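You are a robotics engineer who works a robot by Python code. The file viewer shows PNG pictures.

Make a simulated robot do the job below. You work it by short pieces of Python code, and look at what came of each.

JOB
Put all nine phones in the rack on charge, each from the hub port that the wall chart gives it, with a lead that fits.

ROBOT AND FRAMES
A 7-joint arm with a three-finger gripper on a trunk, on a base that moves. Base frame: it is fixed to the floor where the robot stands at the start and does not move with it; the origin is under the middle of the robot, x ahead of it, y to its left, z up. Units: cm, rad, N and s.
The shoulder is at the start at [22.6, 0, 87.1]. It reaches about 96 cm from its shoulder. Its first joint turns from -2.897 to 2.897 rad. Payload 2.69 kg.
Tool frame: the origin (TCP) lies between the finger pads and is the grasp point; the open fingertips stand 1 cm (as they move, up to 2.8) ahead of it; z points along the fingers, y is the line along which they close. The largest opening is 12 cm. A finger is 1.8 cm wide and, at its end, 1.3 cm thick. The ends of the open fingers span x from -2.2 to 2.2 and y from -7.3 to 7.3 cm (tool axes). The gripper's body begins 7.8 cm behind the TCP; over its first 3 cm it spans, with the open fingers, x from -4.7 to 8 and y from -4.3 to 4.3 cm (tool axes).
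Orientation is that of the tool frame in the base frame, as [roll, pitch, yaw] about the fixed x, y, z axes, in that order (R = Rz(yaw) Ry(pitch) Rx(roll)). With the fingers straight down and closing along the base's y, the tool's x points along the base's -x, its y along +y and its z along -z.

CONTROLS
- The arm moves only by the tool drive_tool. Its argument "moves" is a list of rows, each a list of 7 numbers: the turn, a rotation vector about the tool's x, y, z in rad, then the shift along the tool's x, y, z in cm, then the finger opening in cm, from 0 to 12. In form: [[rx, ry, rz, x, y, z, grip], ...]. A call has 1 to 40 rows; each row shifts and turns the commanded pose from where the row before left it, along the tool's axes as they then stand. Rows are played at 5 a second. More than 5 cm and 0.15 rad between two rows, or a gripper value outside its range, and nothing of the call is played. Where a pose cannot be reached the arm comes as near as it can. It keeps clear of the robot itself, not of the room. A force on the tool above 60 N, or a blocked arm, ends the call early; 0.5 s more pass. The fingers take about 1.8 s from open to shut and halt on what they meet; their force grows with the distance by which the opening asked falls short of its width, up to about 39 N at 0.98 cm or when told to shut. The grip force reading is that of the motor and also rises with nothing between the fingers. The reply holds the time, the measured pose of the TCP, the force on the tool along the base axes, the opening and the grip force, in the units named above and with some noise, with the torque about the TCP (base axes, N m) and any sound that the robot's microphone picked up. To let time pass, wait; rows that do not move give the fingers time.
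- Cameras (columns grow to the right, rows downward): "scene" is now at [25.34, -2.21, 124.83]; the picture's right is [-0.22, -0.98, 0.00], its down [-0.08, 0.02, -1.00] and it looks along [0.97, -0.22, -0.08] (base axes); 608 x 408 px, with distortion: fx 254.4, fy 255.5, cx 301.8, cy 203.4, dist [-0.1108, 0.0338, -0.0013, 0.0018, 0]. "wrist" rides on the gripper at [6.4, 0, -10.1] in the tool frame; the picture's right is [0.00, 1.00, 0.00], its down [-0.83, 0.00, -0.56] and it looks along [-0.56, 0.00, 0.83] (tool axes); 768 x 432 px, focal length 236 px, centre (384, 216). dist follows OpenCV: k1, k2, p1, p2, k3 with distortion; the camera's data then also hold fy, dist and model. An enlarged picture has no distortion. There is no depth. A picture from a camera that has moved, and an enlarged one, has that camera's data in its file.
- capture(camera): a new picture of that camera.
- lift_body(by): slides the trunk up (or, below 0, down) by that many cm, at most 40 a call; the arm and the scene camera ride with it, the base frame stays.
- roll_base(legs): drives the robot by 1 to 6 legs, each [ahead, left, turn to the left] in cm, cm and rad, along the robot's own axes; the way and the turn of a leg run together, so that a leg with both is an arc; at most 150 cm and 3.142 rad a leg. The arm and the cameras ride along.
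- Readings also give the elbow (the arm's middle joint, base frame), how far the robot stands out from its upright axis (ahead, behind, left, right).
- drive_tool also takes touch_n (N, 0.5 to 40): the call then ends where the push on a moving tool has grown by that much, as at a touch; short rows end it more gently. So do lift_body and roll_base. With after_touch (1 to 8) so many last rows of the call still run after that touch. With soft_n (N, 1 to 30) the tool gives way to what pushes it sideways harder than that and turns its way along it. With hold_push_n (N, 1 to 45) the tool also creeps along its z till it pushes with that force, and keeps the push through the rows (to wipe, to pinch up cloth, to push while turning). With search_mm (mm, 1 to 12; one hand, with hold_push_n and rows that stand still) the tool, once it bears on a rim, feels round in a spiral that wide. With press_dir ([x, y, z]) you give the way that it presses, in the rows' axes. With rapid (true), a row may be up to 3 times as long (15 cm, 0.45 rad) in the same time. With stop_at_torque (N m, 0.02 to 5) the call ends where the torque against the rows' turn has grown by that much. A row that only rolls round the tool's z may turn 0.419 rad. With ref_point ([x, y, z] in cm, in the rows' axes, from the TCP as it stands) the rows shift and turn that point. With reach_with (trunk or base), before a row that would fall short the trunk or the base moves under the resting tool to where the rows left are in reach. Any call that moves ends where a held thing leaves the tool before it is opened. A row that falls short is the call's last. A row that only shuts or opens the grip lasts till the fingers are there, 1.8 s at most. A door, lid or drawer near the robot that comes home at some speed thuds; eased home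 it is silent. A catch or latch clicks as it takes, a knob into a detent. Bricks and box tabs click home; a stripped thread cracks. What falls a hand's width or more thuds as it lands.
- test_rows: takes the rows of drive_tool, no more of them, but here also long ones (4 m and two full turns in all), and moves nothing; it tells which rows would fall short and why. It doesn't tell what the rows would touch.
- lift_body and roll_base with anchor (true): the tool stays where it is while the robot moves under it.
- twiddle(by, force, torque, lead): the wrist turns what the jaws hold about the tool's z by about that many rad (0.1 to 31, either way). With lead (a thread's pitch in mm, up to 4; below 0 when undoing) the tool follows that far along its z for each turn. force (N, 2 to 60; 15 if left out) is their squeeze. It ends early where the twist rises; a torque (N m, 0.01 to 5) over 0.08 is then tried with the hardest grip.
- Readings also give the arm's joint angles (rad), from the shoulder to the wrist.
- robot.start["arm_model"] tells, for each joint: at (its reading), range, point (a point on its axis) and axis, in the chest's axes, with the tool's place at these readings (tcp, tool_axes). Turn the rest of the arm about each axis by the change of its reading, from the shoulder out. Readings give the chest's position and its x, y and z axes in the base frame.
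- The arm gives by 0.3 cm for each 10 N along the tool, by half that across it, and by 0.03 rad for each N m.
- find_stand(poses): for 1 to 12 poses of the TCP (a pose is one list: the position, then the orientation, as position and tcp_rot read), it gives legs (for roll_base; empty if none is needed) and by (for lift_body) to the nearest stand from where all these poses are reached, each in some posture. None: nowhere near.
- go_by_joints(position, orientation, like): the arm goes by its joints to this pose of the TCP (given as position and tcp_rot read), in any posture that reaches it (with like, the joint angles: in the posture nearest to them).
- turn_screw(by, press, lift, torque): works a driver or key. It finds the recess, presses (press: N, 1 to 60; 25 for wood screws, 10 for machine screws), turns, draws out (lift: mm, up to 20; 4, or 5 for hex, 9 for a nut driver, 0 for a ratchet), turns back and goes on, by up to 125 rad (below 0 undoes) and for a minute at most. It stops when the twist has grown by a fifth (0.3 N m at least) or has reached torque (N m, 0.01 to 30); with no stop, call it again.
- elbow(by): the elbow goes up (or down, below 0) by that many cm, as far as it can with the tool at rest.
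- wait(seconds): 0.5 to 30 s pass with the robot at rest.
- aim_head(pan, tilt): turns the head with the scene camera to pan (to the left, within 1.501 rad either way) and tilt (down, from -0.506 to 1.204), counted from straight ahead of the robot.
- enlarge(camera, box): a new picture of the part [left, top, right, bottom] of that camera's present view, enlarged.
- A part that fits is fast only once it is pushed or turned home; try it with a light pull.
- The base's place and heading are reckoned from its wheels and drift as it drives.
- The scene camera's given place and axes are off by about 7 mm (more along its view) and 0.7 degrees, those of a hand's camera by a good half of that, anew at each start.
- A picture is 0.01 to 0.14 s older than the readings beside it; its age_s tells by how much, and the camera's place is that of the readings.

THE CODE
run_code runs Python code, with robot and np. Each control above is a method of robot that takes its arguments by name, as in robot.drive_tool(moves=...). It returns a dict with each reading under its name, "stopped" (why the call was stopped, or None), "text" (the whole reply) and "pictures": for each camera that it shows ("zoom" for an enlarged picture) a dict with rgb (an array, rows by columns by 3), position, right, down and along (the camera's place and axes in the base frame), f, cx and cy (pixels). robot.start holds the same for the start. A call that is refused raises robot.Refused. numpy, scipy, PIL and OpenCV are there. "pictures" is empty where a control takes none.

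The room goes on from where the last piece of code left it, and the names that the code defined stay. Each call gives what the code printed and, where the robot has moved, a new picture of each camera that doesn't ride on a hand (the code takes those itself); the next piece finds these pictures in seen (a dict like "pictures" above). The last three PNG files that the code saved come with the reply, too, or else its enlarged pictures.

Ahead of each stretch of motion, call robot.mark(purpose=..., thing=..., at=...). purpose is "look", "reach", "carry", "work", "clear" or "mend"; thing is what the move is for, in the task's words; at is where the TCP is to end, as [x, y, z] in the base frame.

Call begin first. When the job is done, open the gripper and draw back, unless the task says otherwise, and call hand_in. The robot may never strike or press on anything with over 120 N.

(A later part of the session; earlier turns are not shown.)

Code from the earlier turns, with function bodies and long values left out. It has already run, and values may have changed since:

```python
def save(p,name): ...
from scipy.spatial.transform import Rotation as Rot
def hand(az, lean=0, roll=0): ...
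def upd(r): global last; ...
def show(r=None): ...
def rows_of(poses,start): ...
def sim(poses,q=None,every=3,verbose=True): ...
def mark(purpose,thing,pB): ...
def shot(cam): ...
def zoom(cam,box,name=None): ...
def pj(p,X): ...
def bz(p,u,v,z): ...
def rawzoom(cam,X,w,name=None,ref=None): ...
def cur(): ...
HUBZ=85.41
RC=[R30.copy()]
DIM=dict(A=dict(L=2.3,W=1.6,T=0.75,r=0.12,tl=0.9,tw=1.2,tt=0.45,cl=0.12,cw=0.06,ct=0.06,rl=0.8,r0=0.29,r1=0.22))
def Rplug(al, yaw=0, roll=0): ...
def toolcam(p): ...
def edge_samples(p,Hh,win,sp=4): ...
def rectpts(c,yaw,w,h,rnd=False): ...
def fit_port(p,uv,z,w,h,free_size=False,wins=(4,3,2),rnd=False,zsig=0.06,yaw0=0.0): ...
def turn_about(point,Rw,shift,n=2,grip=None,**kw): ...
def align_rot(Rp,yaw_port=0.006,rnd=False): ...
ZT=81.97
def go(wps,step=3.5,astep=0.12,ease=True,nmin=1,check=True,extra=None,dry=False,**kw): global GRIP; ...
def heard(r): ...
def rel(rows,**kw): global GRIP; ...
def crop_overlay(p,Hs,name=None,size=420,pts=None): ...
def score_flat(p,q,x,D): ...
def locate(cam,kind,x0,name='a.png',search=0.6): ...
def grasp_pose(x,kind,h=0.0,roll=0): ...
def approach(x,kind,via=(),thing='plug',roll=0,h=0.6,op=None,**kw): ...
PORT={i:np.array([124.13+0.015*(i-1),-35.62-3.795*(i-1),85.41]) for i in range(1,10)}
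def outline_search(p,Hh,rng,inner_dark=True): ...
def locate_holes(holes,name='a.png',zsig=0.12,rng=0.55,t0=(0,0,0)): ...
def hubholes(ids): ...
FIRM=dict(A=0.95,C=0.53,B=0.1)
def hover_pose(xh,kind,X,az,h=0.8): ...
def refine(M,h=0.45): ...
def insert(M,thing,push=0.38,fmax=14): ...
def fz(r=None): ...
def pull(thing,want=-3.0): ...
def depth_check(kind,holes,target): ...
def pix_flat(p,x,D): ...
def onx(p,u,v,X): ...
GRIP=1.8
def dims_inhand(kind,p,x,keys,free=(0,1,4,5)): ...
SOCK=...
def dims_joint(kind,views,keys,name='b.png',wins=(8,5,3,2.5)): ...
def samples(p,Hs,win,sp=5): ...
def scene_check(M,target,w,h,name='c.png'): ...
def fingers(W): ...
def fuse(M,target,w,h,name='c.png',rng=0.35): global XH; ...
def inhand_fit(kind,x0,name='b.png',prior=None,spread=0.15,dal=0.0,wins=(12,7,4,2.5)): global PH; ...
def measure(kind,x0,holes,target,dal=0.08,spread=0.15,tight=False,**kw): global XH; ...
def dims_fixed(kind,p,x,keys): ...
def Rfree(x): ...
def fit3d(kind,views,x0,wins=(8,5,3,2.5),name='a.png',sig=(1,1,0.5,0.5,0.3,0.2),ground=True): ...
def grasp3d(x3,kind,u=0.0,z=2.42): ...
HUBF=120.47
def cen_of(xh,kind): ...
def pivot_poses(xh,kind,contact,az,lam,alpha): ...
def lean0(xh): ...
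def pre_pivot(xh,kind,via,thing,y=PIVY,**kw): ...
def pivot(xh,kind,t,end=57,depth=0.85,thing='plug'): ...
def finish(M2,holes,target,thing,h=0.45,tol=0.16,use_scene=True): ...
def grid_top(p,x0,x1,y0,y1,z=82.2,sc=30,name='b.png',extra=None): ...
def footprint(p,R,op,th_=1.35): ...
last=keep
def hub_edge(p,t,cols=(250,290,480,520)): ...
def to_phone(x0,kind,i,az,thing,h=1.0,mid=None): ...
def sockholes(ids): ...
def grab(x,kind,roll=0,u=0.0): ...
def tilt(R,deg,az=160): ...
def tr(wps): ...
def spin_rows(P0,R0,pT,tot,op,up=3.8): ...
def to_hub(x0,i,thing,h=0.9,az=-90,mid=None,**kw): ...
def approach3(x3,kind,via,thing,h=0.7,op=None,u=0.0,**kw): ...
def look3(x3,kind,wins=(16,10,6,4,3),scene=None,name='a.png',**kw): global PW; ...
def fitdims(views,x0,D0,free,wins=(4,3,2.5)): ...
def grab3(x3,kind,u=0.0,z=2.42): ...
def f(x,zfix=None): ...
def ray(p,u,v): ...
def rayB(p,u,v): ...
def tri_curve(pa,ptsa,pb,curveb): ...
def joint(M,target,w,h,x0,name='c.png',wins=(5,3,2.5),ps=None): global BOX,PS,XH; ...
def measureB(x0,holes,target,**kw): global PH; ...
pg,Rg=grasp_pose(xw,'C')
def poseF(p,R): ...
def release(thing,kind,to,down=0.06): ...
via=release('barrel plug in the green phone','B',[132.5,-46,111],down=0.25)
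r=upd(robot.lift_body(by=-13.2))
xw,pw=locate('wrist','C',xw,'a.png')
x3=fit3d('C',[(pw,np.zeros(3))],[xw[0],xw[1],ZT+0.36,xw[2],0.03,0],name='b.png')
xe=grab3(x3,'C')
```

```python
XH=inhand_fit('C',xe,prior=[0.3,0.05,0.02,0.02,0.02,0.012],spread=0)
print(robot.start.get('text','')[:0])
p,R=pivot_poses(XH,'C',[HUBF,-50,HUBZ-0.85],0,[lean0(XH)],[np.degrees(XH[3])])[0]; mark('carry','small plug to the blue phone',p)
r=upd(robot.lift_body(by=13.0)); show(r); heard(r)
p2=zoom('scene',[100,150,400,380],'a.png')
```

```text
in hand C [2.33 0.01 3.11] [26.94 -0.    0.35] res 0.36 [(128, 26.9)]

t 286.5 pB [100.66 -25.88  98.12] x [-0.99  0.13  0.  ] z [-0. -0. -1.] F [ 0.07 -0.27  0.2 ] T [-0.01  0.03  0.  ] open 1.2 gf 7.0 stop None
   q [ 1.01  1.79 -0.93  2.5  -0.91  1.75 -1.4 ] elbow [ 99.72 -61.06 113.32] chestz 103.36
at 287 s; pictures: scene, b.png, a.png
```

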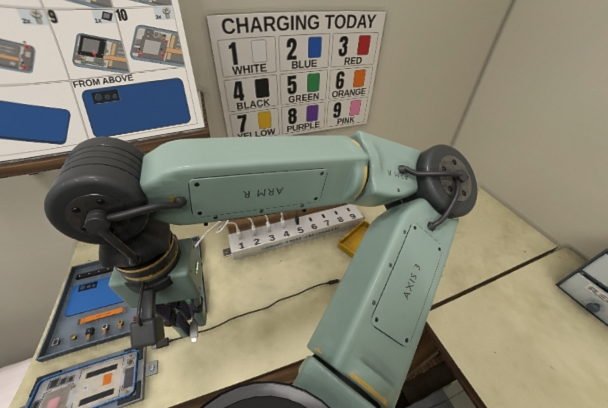

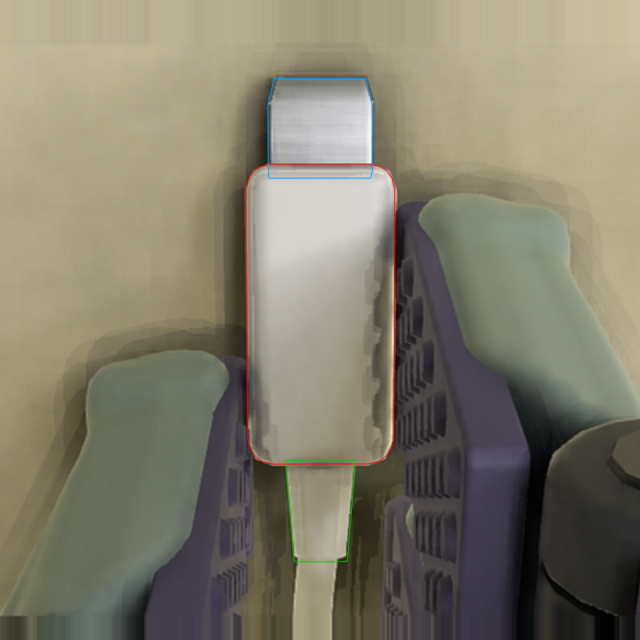

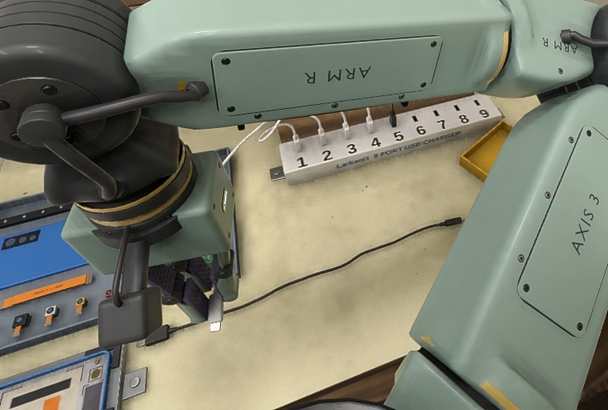

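```python
XH2=inhand_fit('C',xe,dal=0.1)
XHm=np.array([2.33,0,3.0,np.radians(22),0,0])
via=[([107,-33,103],tilt(hand(135),12,215)),([112,-39,105.5],tilt(hand(70),26,220)),([113,-43,104],tilt(hand(10),24,225)),([113.5,-47.5,95],hand(0,0))]
ps=pre_pivot(XHm,'C',via,'small plug to the blue phone',y=-49.5,dry=True); q,w_=sim(ps)
```

```text
in hand C [2.37 0.02 3.  ] [15.07  0.05  0.09] res 0.41 [(143, 15.1), (143, 20.5), (143, 20.4), (142, 20.6), (142, 20.6), (142, 20.6)]
rows 33 sim [ 1.44  2.03 -1.63  2.05 -1.15  1.36  0.53] (3.8, 'body', 'phones', 32) | every row is in reach
0 [101.3  -26.59  98.63] [ 1.05  1.78 -0.91  2.49 -0.92  1.75 -1.38] elb [ 98.52 -61.85 113.12] 0.0 (14.1, 'wrist', 'shelf')
3 [104.83 -30.52 101.47] [ 1.22  1.76 -0.85  2.42 -0.95  1.76 -1.28] elb [ 93.1  -65.08 112.35] 0.0 (11.4, 'body', 'shelf')
6 [107.38 -33.44 103.22] [ 1.35  1.75 -0.83  2.37 -1.    1.72 -1.11] elb [ 88.96 -66.66 112.11] 0.0 (9.1, 'body', 'shelf')
9 [109.33 -35.53 104.31] [ 1.43  1.74 -0.85  2.31 -1.    1.66 -0.92] elb [ 86.02 -67.47 111.79] 0.0 (8.1, 'body', 'shelf')
12 [110.9  -37.23 105.12] [ 1.51  1.74 -0.87  2.28 -1.01  1.59 -0.69] elb [ 83.3  -67.91 111.82] 0.0 (7.3, 'body', 'shelf')
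15 [111.9  -38.76 105.49] [ 1.6   1.75 -0.89  2.28 -1.01  1.5  -0.44] elb [ 80.38 -68.12 111.96] 0.0 (7.7, 'body', 'shelf')
18 [112.36 -40.07 105.39] [ 1.66  1.8  -0.93  2.25 -0.98  1.45 -0.17] elb [ 78.52 -67.73 113.49] 0.0 (6.5, 'body', 'shelf')
21 [112.65 -41.17 104.97] [ 1.7   1.85 -0.98  2.23 -0.94  1.4   0.1 ] elb [ 77.01 -67.12 115.24] 0.0 (6.7, 'body', 'shelf')
24 [112.93 -42.61 104.2 ] [ 1.75  1.9  -1.04  2.21 -0.9   1.35  0.35] elb [ 75.51 -66.44 116.73] 0.0 (8.3, 'body', 'shelf')
27 [113.23 -45.6   99.31] [ 1.69  2.05 -1.22  2.17 -0.96  1.4   0.49] elb [ 78.25 -64.6  120.96] 0.0 (9.7, 'body', 'shelf')
30 [115.7  -49.4   90.94] [ 1.5   2.07 -1.55  2.08 -1.1   1.4   0.52] elb [ 84.37 -64.38 120.55] 0.0 (6.6, 'body', 'phones')
32 [117.07 -49.5   87.86] [ 1.44  2.03 -1.63  2.05 -1.15  1.36  0.53] elb [ 86.41 -64.71 119.12] 0.0 (3.8, 'body', 'phones')
at 287 s; pictures: scene, b.png
```

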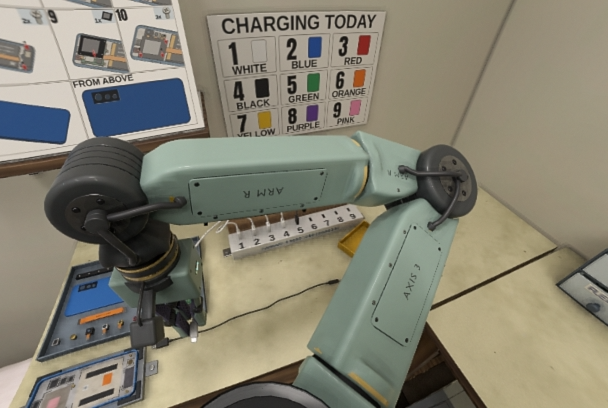

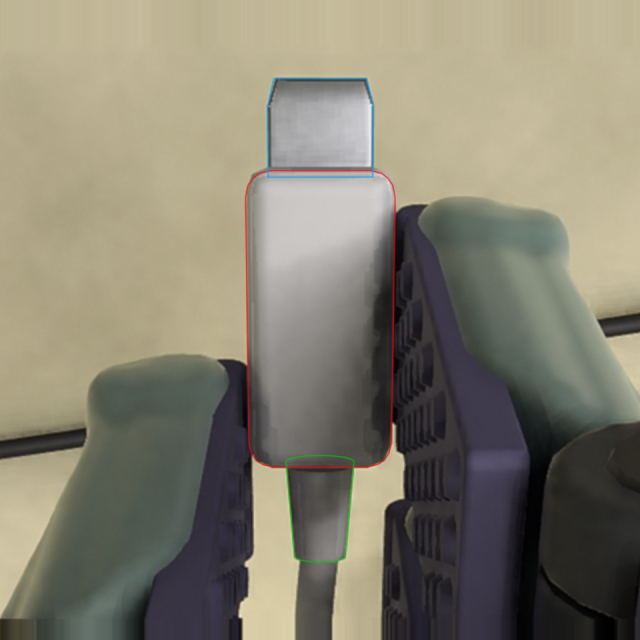

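```python
XH=np.array([2.36,0.01,3.0,np.radians(17),0,0])
go(via[:3]+[([113.3,-45.6,99.3],tilt(hand(4),12,225))])
p2=zoom('scene',[180,110,400,300],'a.png'); save(shot('wrist'),'b.png')
```

```text
rows 29 sim [ 1.71  2.01 -1.21  2.18 -0.96  1.38  0.47] (6.4, 'body', 'shelf', 19) | every row is in reach
t 292.8 pB [113.1  -45.81  99.28] x [0.99 0.06 0.16] z [ 0.15  0.15 -0.98] F [ 0.21 -0.24  0.  ] T [ 0.   -0.06  0.02] open 1.25 gf 6.8 stop None
   q [ 1.67  1.91 -1.17  2.18 -1.02  1.48  0.53] elbow [ 78.48 -66.69 116.78] chestz 103.4
at 293 s; pictures: scene, a.png, b.png
```

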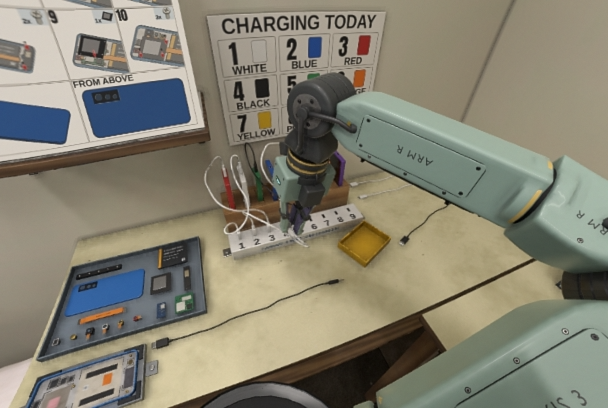

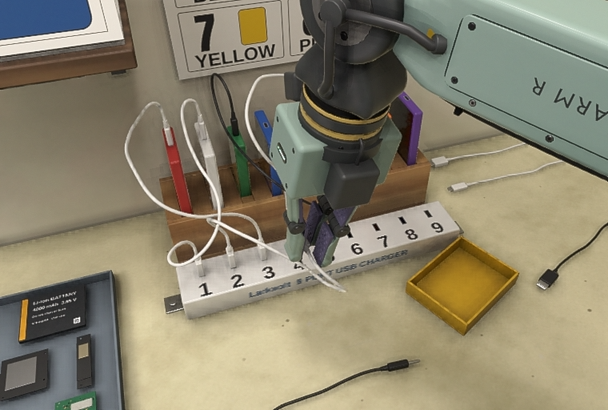

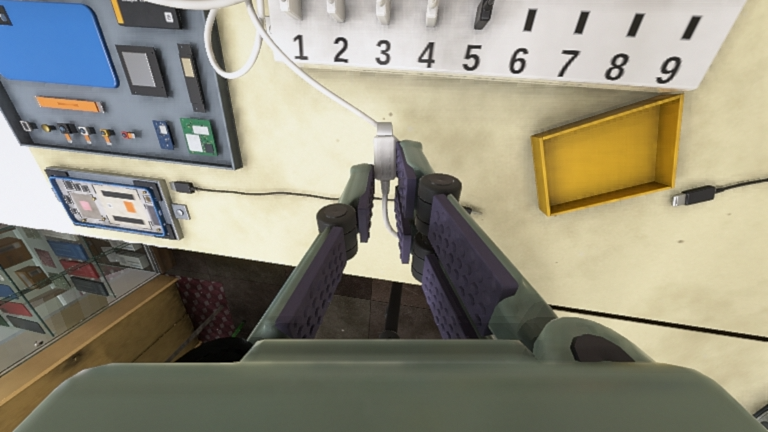

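```python
pre_pivot(XH,'C',[([115.4,-49.5,94.5],hand(0,1))],'small plug to the blue phone',y=-50.5)
g1=zoom('wrist',[234,0,534,220],'b.png'); p2=zoom('scene',[200,150,400,300],'a.png')
for i in (6,7): print(i,pj(g1,PORT[i]-[0.66,0,0]))
XH2=inhand_fit('C',XH,name='c.png',dal=0.08)
```

```text
rows 6 sim [ 1.42  1.92 -1.58  2.   -1.21  1.5   0.54] (3.2, 'body', 'phones', 5) | every row is in reach
t 294.4 pB [117.38 -50.3   87.84] x [ 1.  -0.  -0.1] z [-0.1  0.  -1. ] F [ 0.24  0.21 -0.3 ] T [-0.    0.01  0.02] open 1.25 gf 6.3 stop None
   q [ 1.42  1.86 -1.54  2.   -1.24  1.56  0.56] elbow [ 87.26 -66.67 113.61] chestz 103.37
6 [600.11  78.18]
7 [789.9   76.81]
in hand C [ 2.4  -0.01  2.77] [10.77 -0.79 -0.03] res 0.3 [(127, 10.8), (127, 10.9), (127, 10.8), (127, 10.9), (127, 10.7), (127, 10.9)]
at 294 s; pictures: scene, b.png, a.png, c.png
```

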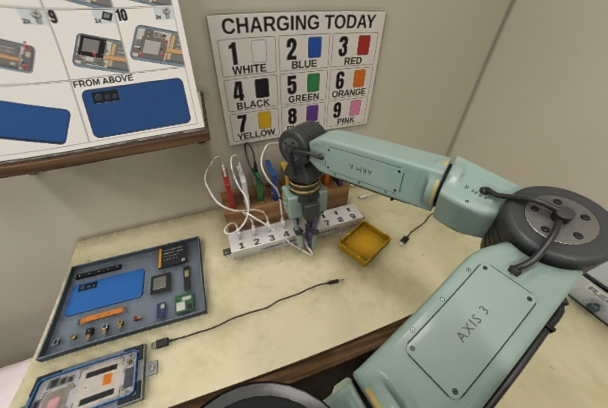

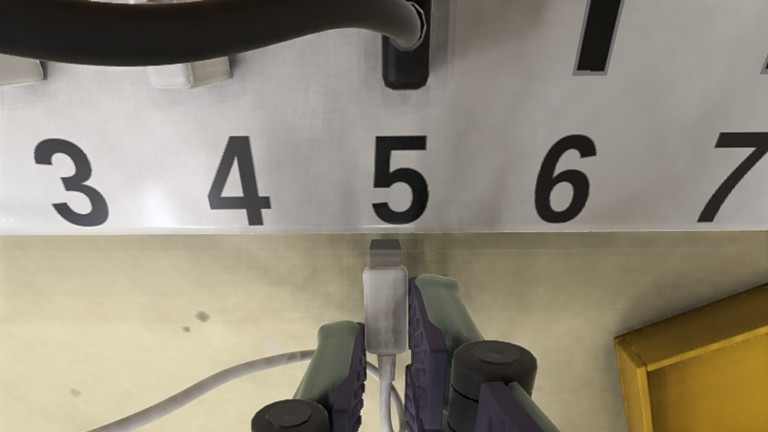

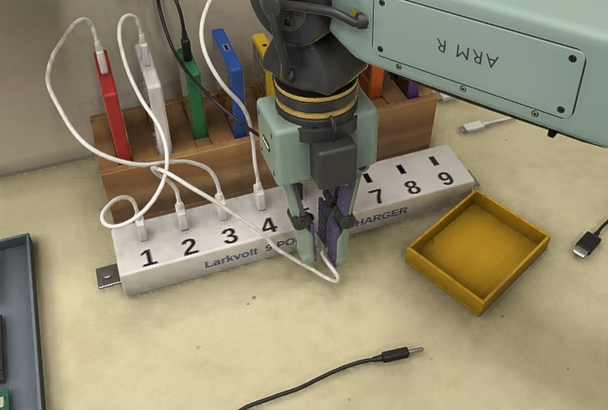

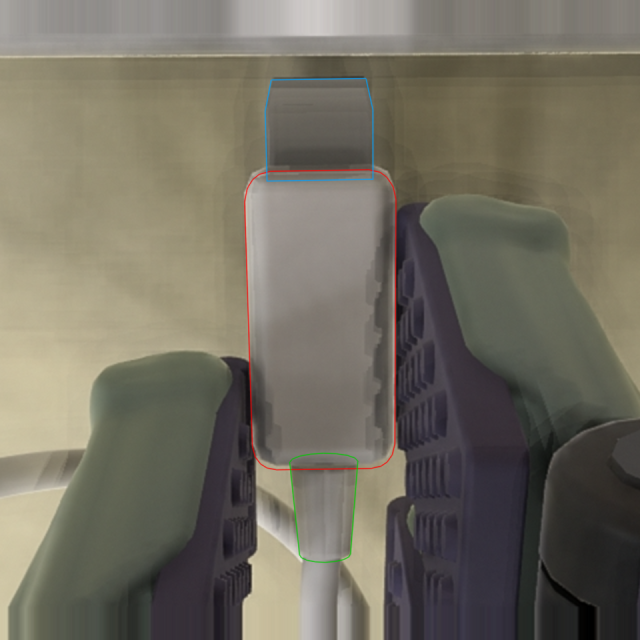

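```python
def pivot(xh,kind,t,end=57,depth=0.85,thing='plug'):
    a0=np.degrees(xh[3]); f=np.array([0,0.13,0.3,0.47,0.64,0.81,0.92,1]); al=a0+(end-a0)*f; la=float(np.degrees(np.arcsin(-RC[0][2,0]))); l0=lean0(xh); lam=l0+(2-l0)*f
    P0,R0=cur(); ps=pivot_poses(xh,kind,np.array([HUBF+t[0],P0[1],HUBZ-depth+t[2]]),0,lam,al); mark('work','tip the '+thing+' downward against the hub',ps[-1][0])
    ps=[((P0+ps[0][0])/2,ps[0][1])]+ps
    r=rel(rows_of([(p,R,GRIP) for p,R in ps],(P0,hand(0,la))),touch_n=14); RC[0]=RC[0]@hand(0,la).T@ps[-1][1] if not r['stopped'] else cur()[1]
    cen=cen_of(xh,kind); return np.r_[cen+Rplug(np.radians(end)-xh[3])@(xh[:3]-cen),np.radians(end),0,0]
t=hub_edge(g1,np.array([0,0,-0.1]),cols=(150,290,480,620)); print(t)
XH=np.array([2.39,0,2.82,np.radians(12.5),0,0])
x0=pivot(XH,'C',t,end=65,thing='small plug')
p,R=hover_pose(x0,'C',SOCK[4],-90,1.1); print(x0,p); P0,R0=cur(); mark('carry','small plug to the blue phone',p)
go([(P0+[-0.3,0,1.8],R0),([118,-50.5,99],hand(-45,10)),([120,-48.5,107],hand(-86,23),FIRM['C'])])
w=shot('wrist'); save(w,'a.png'); p2=zoom('scene',[180,90,400,290],'b.png')
```

```text
edge X [120.5  120.52 120.53 120.55] expected 120.47
[ 0.11  0.   -0.1 ]
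t 296.5 pB [118.8  -50.44  89.39] x [ 1.    0.   -0.04] z [-0.04  0.   -1.  ] F [-3.03 -0.99 -1.3 ] T [0.02 0.17 0.01] open 1.17 gf 10.2 stop None
   q [ 1.41  1.87 -1.51  1.97 -1.25  1.54  0.55] elbow [ 87.53 -66.38 114.26] chestz 103.38
[1.28 0.   4.14 1.13 0.   0.  ] [133.73 -47.58 103.82]
rows 16 sim [ 1.47  2.16 -1.44  1.62 -0.58  1.59  1.73] (4.4, 'body', 'phones', 0) | every row is in reach
t 300.2 pB [120.17 -48.39 106.93] x [ 0.07 -0.92 -0.39] z [-0.02  0.39 -0.92] F [-0.41  0.48  0.  ] T [ 0.02 -0.01  0.01] open 1.17 gf 22.4 stop None
   q [ 1.42  1.97 -1.26  1.62 -0.76  1.71  1.9 ] elbow [ 86.6  -64.94 117.95] chestz 102.98
at 300 s; pictures: scene, a.png, b.png
```

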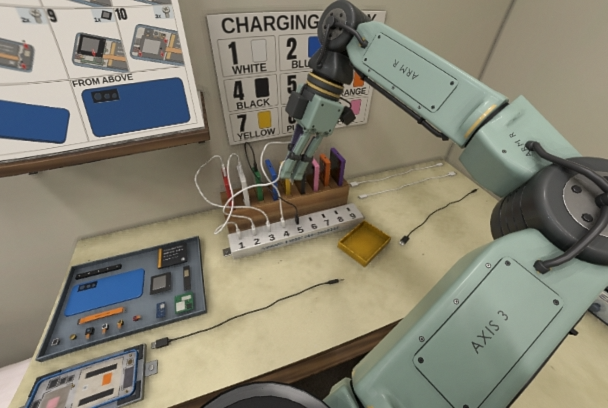

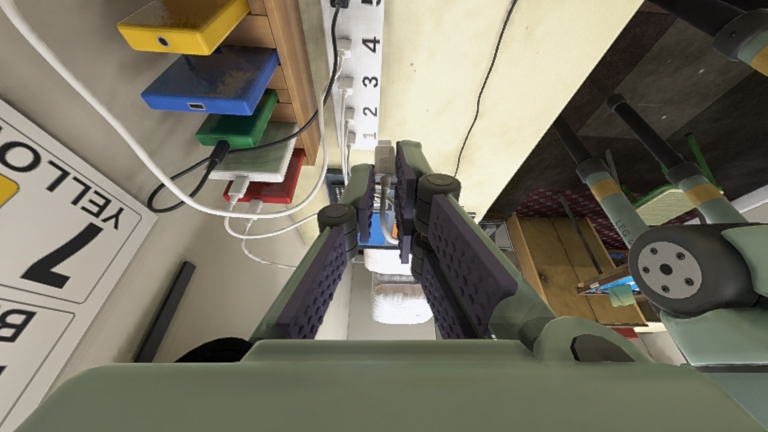

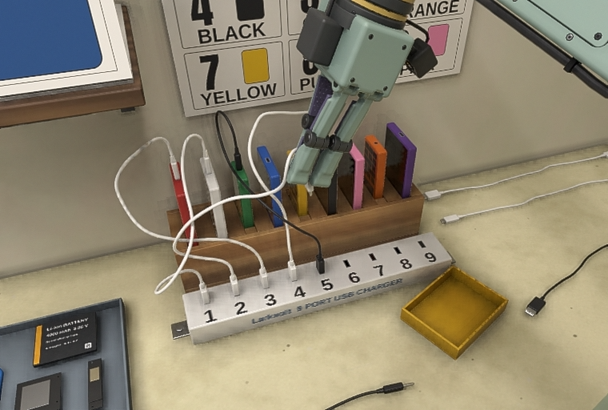

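```python
tri_curve(w,[(10,20),(80,90),(150,165),(200,208),(250,217),(300,205),(325,165),(322,110)],p2,[(330,125),(322,112),(305,113),(280,113),(263,114),(255,122),(250,140),(251,162),(263,187),(280,210),(288,235),(291,258)])
print(inhand_fit('C',x0,dal=0.08))
```

```text
(10, 20) [([134.0, -53.4, 103.2], 0.3), ([134.1, -53.3, 103.1], 0.1), ([134.3, -53.3, 103.0], 0.2), ([151.4, -48.0, 89.5], 0.3), ([151.5, -48.0, 89.4], 0.3)]
(80, 90) [([133.1, -51.3, 104.0], 0.1), ([133.2, -51.3, 103.9], 0.2), ([133.3, -51.2, 103.8], 0.4), ([142.1, -46.8, 96.9], 0.1)]
(150, 165) [([132.0, -48.2, 105.1], 0.2), ([132.0, -48.2, 105.1], 0.1), ([132.1, -48.1, 105.0], 0.1), ([132.2, -48.1, 105.0], 0.3), ([134.3, -46.3, 103.4], 0.1), ([134.3, -46.3, 103.3], 0.2)]
(200, 208) [([130.2, -46.3, 106.3], 0.1), ([130.2, -46.2, 106.2], 0.1)]
(250, 217) [([126.0, -48.6, 108.2], 0.1), ([128.3, -44.6, 105.7], 0.1)]
(300, 205) [([123.2, -51.0, 109.1], 0.3), ([125.9, -43.6, 103.9], 0.1)]
(325, 165) [([122.4, -51.7, 107.9], 3.3), ([124.5, -44.4, 100.6], 0.2)]
(322, 110) [([125.1, -46.2, 96.4], 0.1)]
in hand C [ 1.29 -0.01  4.21] [65.56 -0.63 -0.6 ] res 0.45 [(112, 65.6), (112, 65.5), (112, 65.5), (112, 65.5), (112, 65.5), (112, 65.5)]
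[ 1.29 -0.01  4.21  1.14 -0.01 -0.01]
at 300 s; pictures: b.png
```

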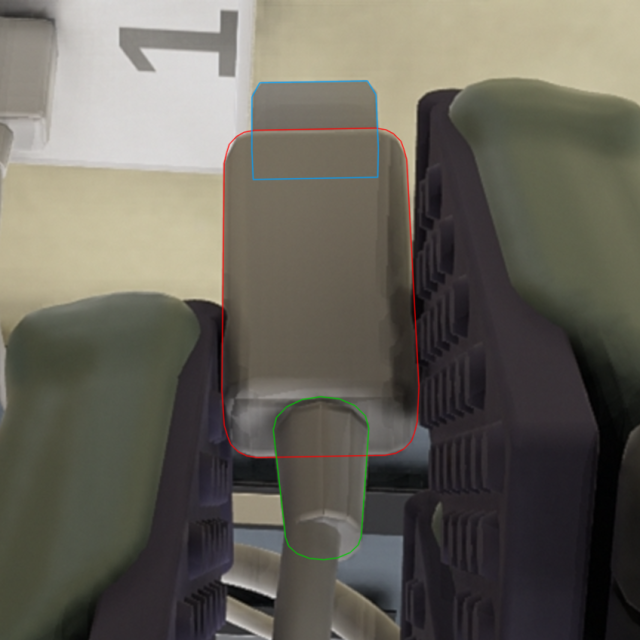

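```python
x0=np.array([1.29,0,4.19,np.radians(65.5),0,0]); p,R=hover_pose(x0,'C',SOCK[4],-90,1.0); Rr=tilt(R,4,180); print(p)
wp=[([123.5,-44.5,110],R),([129.8,-43.6,110.6],R),([134.4,-45.8,110],Rr),([135.0,-46.4,107],Rr),(p,R)]
go(wp,step=3.0)
w=shot('wrist'); save(w,'d.png')
M=measure('C',x0,sockholes([4,5]),SOCK[4]); M2=fuse(M,SOCK[4],0.953,0.355); save(w,'a.png')
```

```text
[133.73 -47.56 103.78]
rows 11 sim [ 1.03  1.93 -1.47  1.17 -0.85  1.71  1.83] (1.3, 'body', 'wall', 8) | every row is in reach
t 302.9 pB [133.68 -47.72 103.83] x [ 0.   -0.91 -0.42] z [ 0.01  0.42 -0.91] F [-0.33  0.43  0.4 ] T [ 0.03  0.02 -0.02] open 1.17 gf 21.8 stop None
   q [ 1.03  1.89 -1.41  1.18 -0.9   1.72  1.85] elbow [ 98.61 -60.8  115.19] chestz 103.16
in hand C [ 1.33 -0.    4.05] [65.3  -0.58 -0.34] res 0.25 [(125, 65.3), (125, 65.3), (125, 65.3), (125, 65.3), (125, 65.3), (122, 65.4)]
holes offset [-0.05  0.22 -0.07] yaw 0.11 size 0.002 res 0.17 each [array([-0.04,  0.15]), array([-0.05,  0.18])]
tip->hole [-0.04  0.48 -1.23] turn [0.13 0.93 0.04]
depth shift 0.16 [(-0.18, 0.045), (0.19, 0.129), (0.28, 0.129)] scene hole-map [-0.   -0.03 -0.  ] tip->hole [-0.04  0.37 -1.11]
at 303 s; pictures: scene, b.png, c.png, a.png
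```

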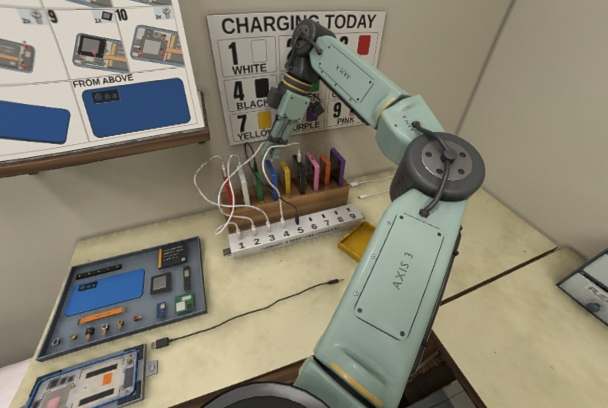

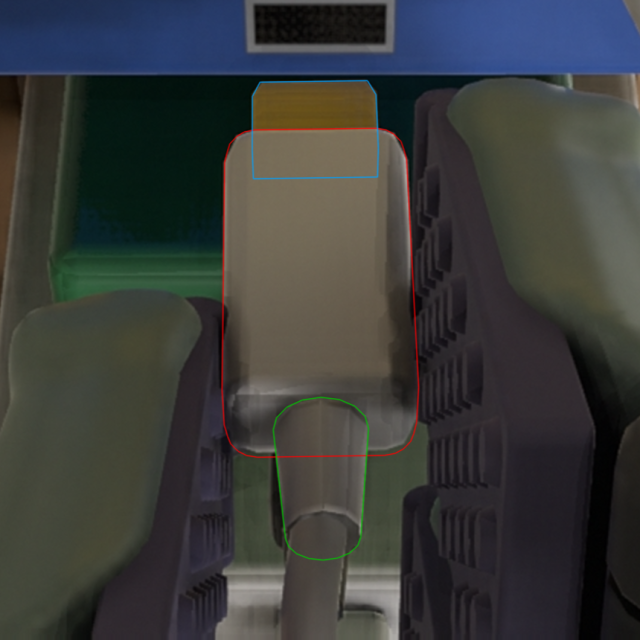

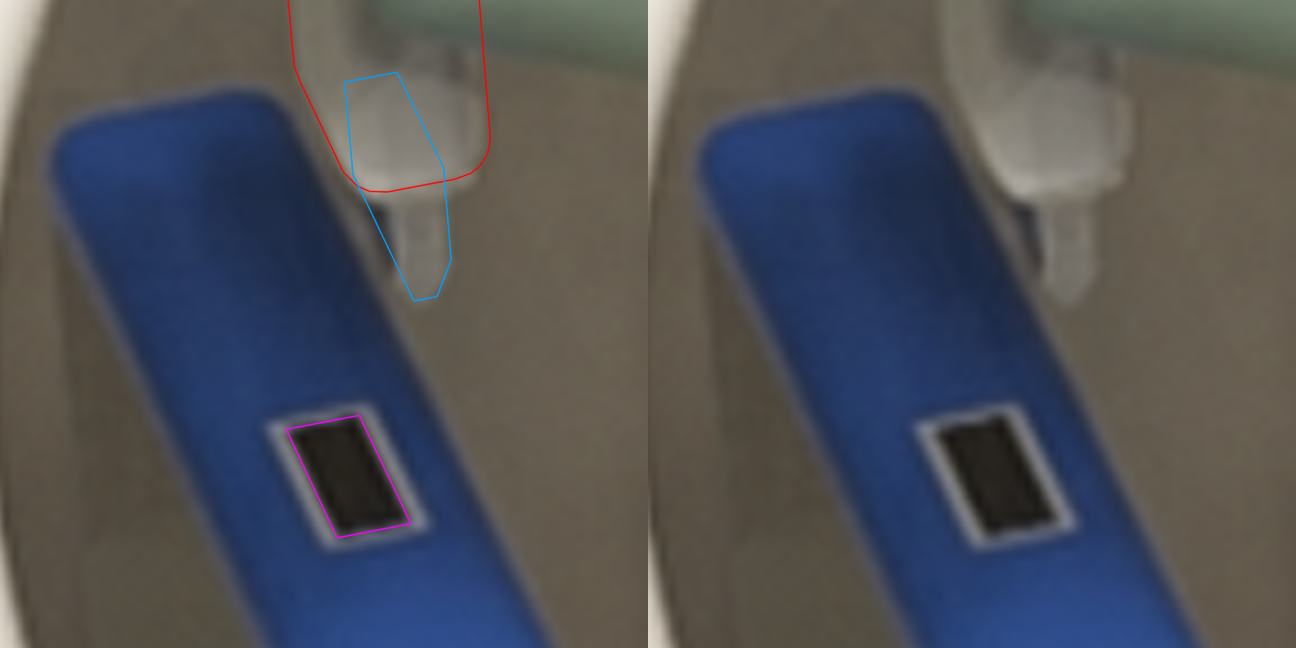

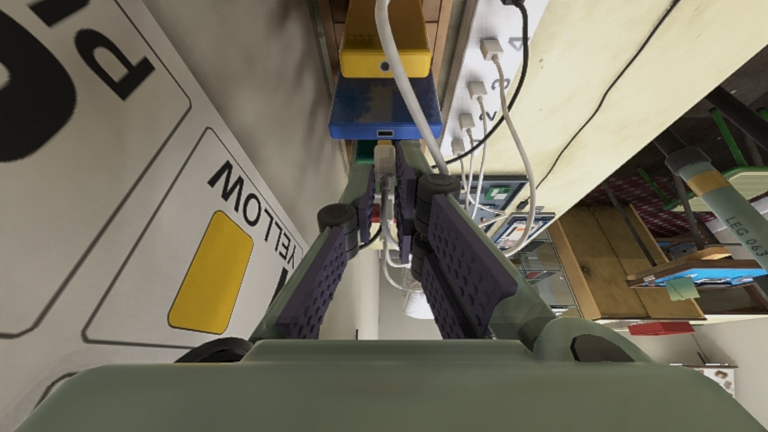

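```python
def measureJ(kind,x0,holes,target,**kw):
    inhand_fit(kind,x0,spread=0,wins=(4,3),prior=[0.04,0.03,0.04,0.01,0.01,0.01])
    t,yw,mid=locate_holes(holes,**kw); X=mid+t+Rot.from_euler('z',yw).apply(np.array(target)-mid)
    return joint(dict(X=X,kind=kind,t=t,pose=cur()),target,*holes[0][1:3],np.array(x0))
M2=measureJ('C',np.array([1.28,0,4.22,np.radians(65.4),0,0]),sockholes([4,5]),SOCK[4])
assert np.abs((M2['X']-M2['tip'])-[-0.04,0.35,-1.1]).max()<0.2
mark('work','press the small plug into the blue phone',cur()[0]+M2['X']-M2['tip']-[0,0,0.7])
refine(M2,0.42); M3=measureJ('C',XH,sockholes([4,5]),SOCK[4])
```

```text
in hand C [ 1.33 -0.    4.06] [65.33 -0.58 -0.44] res 0.26 [(124, 65.3)]
holes offset [-0.05  0.22 -0.07] yaw 0.11 size 0.002 res 0.16 each [array([-0.04,  0.15]), array([-0.05,  0.18])]
  joint 141 [ 1.28 -0.    4.22] [65.32 -0.6  -0.25] [-0.    0.01]
  joint 127 [ 1.37 -0.    3.95] [66.53 -0.56 -0.28] [0.01 0.05]
  joint 119 [ 1.26 -0.    4.31] [64.96 -0.59 -0.55] [-0.01  0.01]
scene hole-map [-0.   -0.03 -0.  ] tip->hole [-0.05  0.36 -1.1 ] turn [0.11 0.95 0.02]
t 303.7 pB [133.77 -47.48 103.26] x [-0.   -0.91 -0.42] z [-0.01  0.42 -0.91] F [0.61 0.45 0.5 ] T [-0.01 -0.01  0.02] open 1.17 gf 22.5 stop None
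   q [ 1.02  1.89 -1.42  1.17 -0.9   1.73  1.86] elbow [ 99.33 -60.59 114.93] chestz 103.16
in hand C [ 1.33 -0.    4.08] [65.32 -0.57 -0.46] res 0.34 [(121, 65.3)]
holes offset [-0.05  0.27 -0.  ] yaw 0.11 size 0.002 res 0.38 each [array([-0.04,  0.26]), array([-0.03,  0.27])]
  joint 140 [ 1.27 -0.    4.25] [64.93 -0.6  -0.48] [-0.01  0.03]
  joint 135 [ 1.29 -0.    4.19] [65.49 -0.56 -0.85] [-0.    0.18]
  joint 140 [ 1.27 -0.    4.26] [65.04 -0.6  -0.47] [-0.    0.03]
scene hole-map [-0.03 -0.04 -0.  ] tip->hole [-0.04  0.15 -0.44] turn [ 0.5  -0.13 -0.28]
at 304 s; pictures: scene, b.png, a.png, c.png
```

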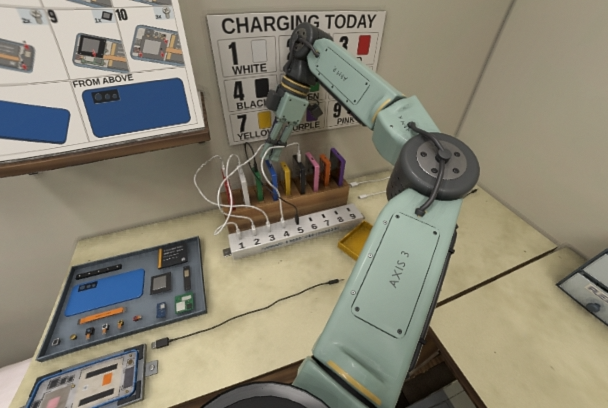

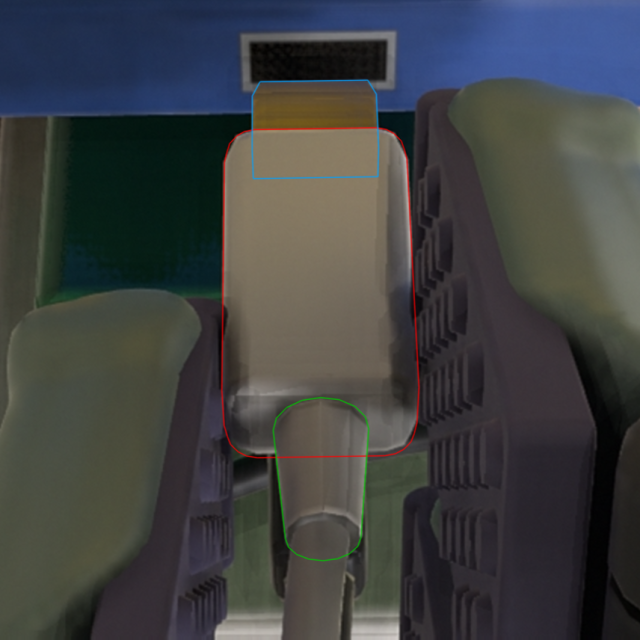

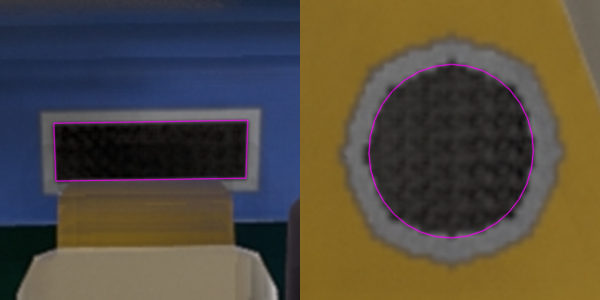

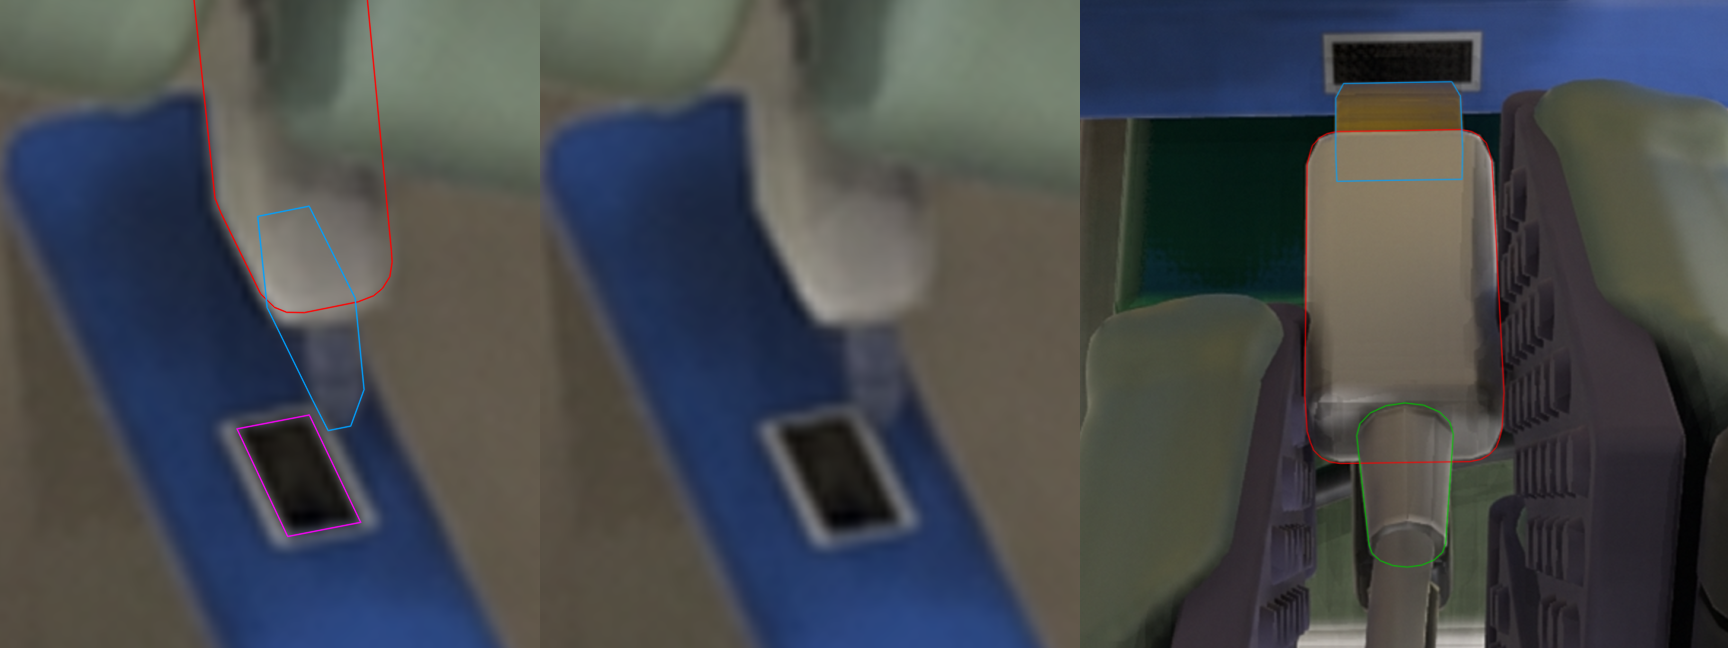

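```python
r=insert(M3,'small plug into the blue phone',fmax=12)
if heard(r) and fz()[2]>3: pull('small plug',-4.5); print(last['mean force'])
zoom('wrist',[320,100,448,172],'a.png'); p2=zoom('scene',[180,90,400,290],'b.png')
```

```text
t 305.8 pB [133.63 -47.15 102.14] x [-0.   -0.91 -0.42] z [-0.01  0.42 -0.91] F [ 2.61 -0.5   7.9 ] T [ 0.03 -0.15  0.  ] open 1.17 gf 23.0 stop None
   q [ 1.04  1.87 -1.43  1.21 -0.91  1.7   1.87] elbow [ 99.1  -61.01 114.45] chestz 103.16
   ['heard: snap']
   ['heard: snap']
t 306.7 pB [133.7  -47.24 102.06] x [-0.01 -0.91 -0.41] z [-0.01  0.41 -0.91] F [ 0.4  -0.12 -1.7 ] T [-0.02 -0.01 -0.03] open 1.17 gf 22.5 stop None
   q [ 1.03  1.87 -1.43  1.21 -0.91  1.71  1.87] elbow [ 99.38 -60.91 114.48] chestz 103.14
[0.63, -0.06, -0.97]
at 307 s; pictures: scene, a.png, b.png
```

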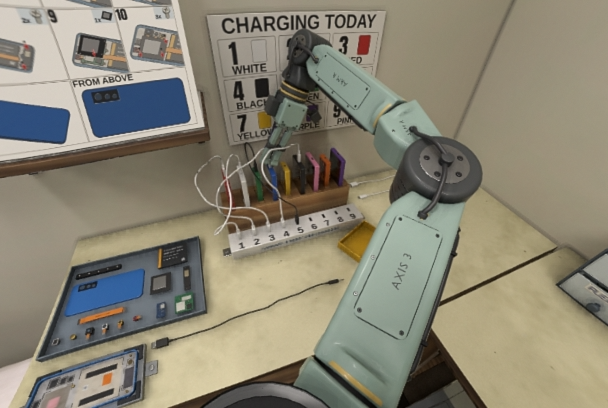

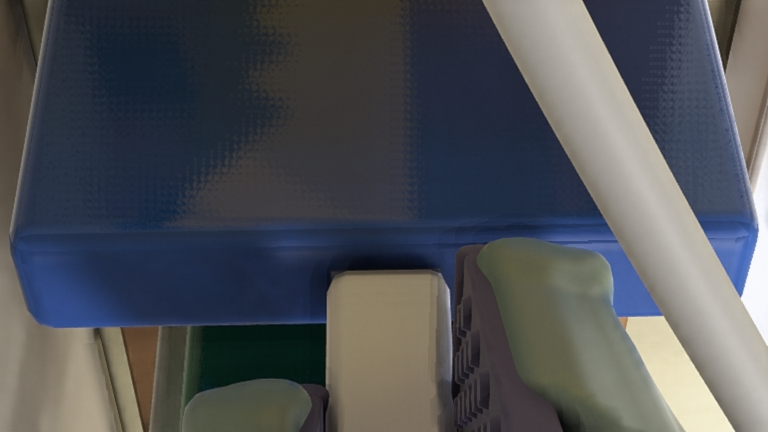

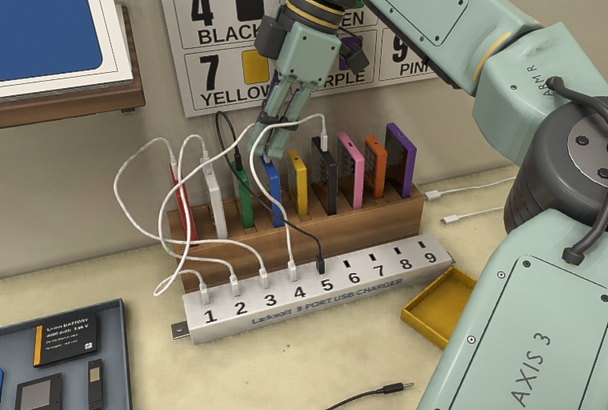

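```python
s=shot('scene'); X=bz(s,161,343,ZT+0.4); print(X)
p=rawzoom('scene',X,100,'b.png',ref=s)
xw,pp=locate('scene','A',[X[0]-0.2,X[1]+0.7,np.radians(103)],'a.png',search=1.0)
pg,Rg=grasp_pose(xw,'A'); print(pg)
grid_top(p,96,110,-26,-10,sc=40,name='c.png',extra=footprint(pg,Rg,2.8));
print(robot.find_stand(poses=[poseF(pg,Rg),poseF(pg+[0,0,1],Rg)])['text'])
```

```text
[104.87 -15.87  82.37]
scene A [104.82 -14.93] 90.1 res 0.27 scores [106, 106, 106, 41, 33, 33, 31]
[104.83 -17.3   84.82]
legs: []
by: 0.0
at 307 s; pictures: scene, b.png, a.png, c.png
```

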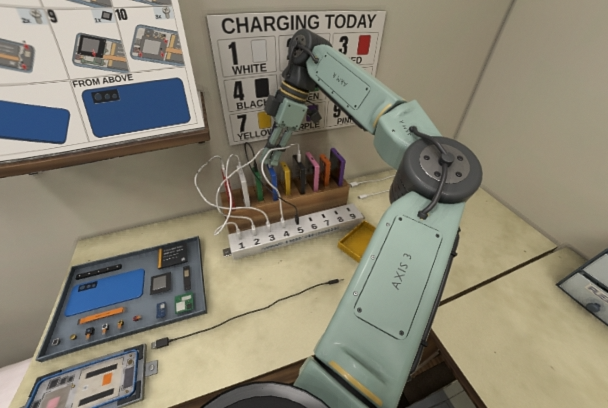

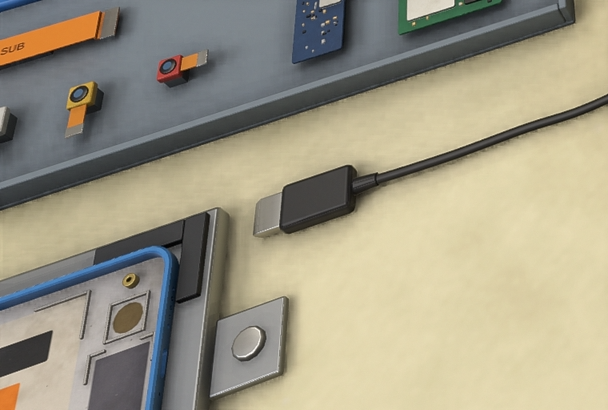

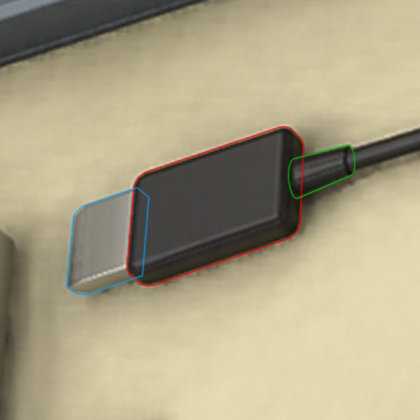

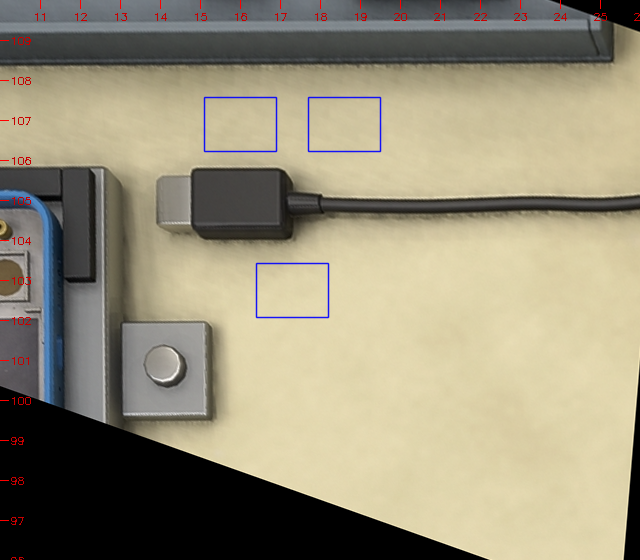

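```python
via=release('small plug in the blue phone','C',[133,-50,111],down=0.11)
xw=approach(xw,'A',via+[([133,-50,110.8],hand(-88,20)),([121,-50,112.5],hand(-50,8),2.7),([109.5,-38,105],hand(25)),([105,-21,94.5],hand(80))],'wide plug of the left black lead',op=2.7,astep=0.14,step=4.0)
p2=zoom('scene',[180,90,400,290],'b.png')
```

```text
t 307.6 pB [133.66 -47.23 102.09] x [-0.   -0.91 -0.41] z [-0.01  0.41 -0.91] F [ 0.26 -0.15  0.4 ] T [-0.02 -0.01 -0.02] open 2.53 gf 0.4 stop None
   q [ 1.03  1.87 -1.43  1.2  -0.91  1.71  1.87] elbow [ 99.12 -60.87 114.3 ] chestz 103.16
rows 29 sim [ 0.67  1.6  -1.38  2.46 -1.4   1.67  0.21] (1.6, 'wrist', 'wall', 0) | every row is in reach
t 314.0 pB [104.99 -17.07  85.44] x [0. 1. 0.] z [-0.  0. -1.] F [ 0.24 -0.38  0.  ] T [-0.02  0.02 -0.03] open 2.58 gf 0.1 stop None
   q [ 0.69  1.73 -1.44  2.45 -1.36  1.53  0.19] elbow [108.54 -53.23 109.6 ] chestz 103.18
wrist A [104.88 -14.86] 89.8 res 0.88 scores [151, 151, 142, 140, 139, 114, 59]
at 314 s; pictures: scene, a.png, b.png
```

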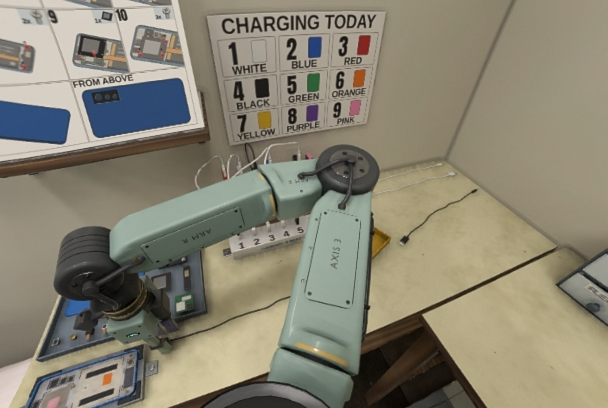

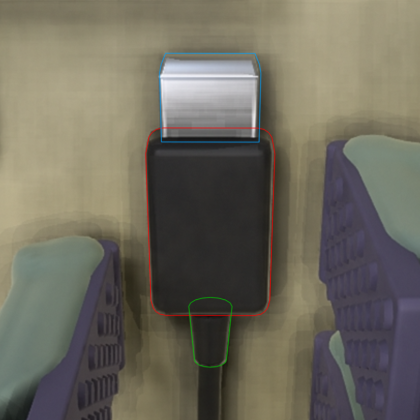

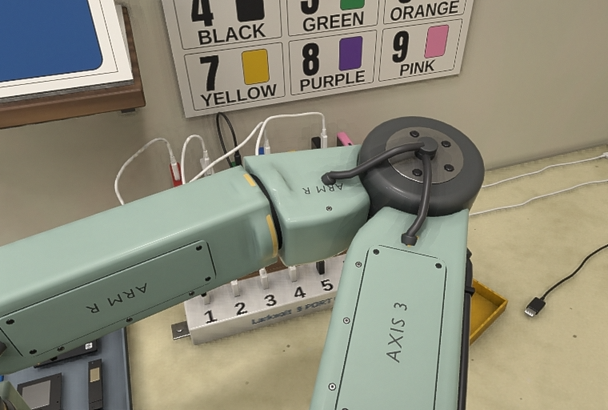

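```python
XH1=grab(xw,'A'); XH=np.array([2.36,0,2.5,0,0,0])
print(XH1[:3]+(2.5-XH1[2])*(XH1[:3]-toolcam(PH)['position'])/(XH1[2]-toolcam(PH)['position'][2]))
assert 1.5<last['opening']<1.7
pre_pivot(XH,'A',[([105,-19.5,90.5],hand(88)),([107,-33,99],hand(55)),([110.5,-47,98],hand(15,4)),([113.8,-54.5,92],hand(0,11))],'wide plug to port 6',y=-55.5)
g1=zoom('wrist',[234,0,534,220],'a.png'); p2=zoom('scene',[180,110,420,330],'c.png')
for i in (6,7): print(i,pj(g1,PORT[i]-[0.66,0,0]))
t=hub_edge(g1,np.array([0,0,-0.1])); print(t)
```

```text
grab corr [-0.17 -0.12 -0.  ] 0.62 [-0. -0.  0.]
t 317.1 pB [104.97 -17.12  84.97] x [0. 1. 0.] z [-0.  0. -1.] F [-0.18  0.69 -0.8 ] T [ 0.   -0.01 -0.04] open 1.59 gf 9.4 stop None
   q [ 0.69  1.73 -1.45  2.45 -1.38  1.52  0.19] elbow [108.48 -52.92 109.41] chestz 103.18
in hand A [2.19 0.01 3.02] [ 6.85 -0.03 -0.05] res 0.41 [(130, 6.9), (121, 3.2), (120, 2.8)]
[2.34 0.01 2.5 ]
rows 20 sim [ 1.38  1.71 -1.49  1.81 -1.31  1.83  0.45] (1.6, 'body', 'phones', 19) | every row is in reach
t 321.5 pB [117.02 -55.61  87.54] x [ 0.97 -0.   -0.24] z [-0.24  0.01 -0.97] F [ 0.1   0.17 -0.4 ] T [ 0.    0.   -0.01] open 1.59 gf 9.0 stop None
   q [ 1.38  1.8  -1.58  1.81 -1.24  1.73  0.42] elbow [ 88.66 -66.96 111.6 ] chestz 103.35
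6 [326.08  39.53]
7 [548.35  37.09]
edge X [120.28 120.3  120.3  120.3 ] expected 120.47
[-0.11  0.   -0.1 ]
at 322 s; pictures: scene, b.png, a.png, c.png
```

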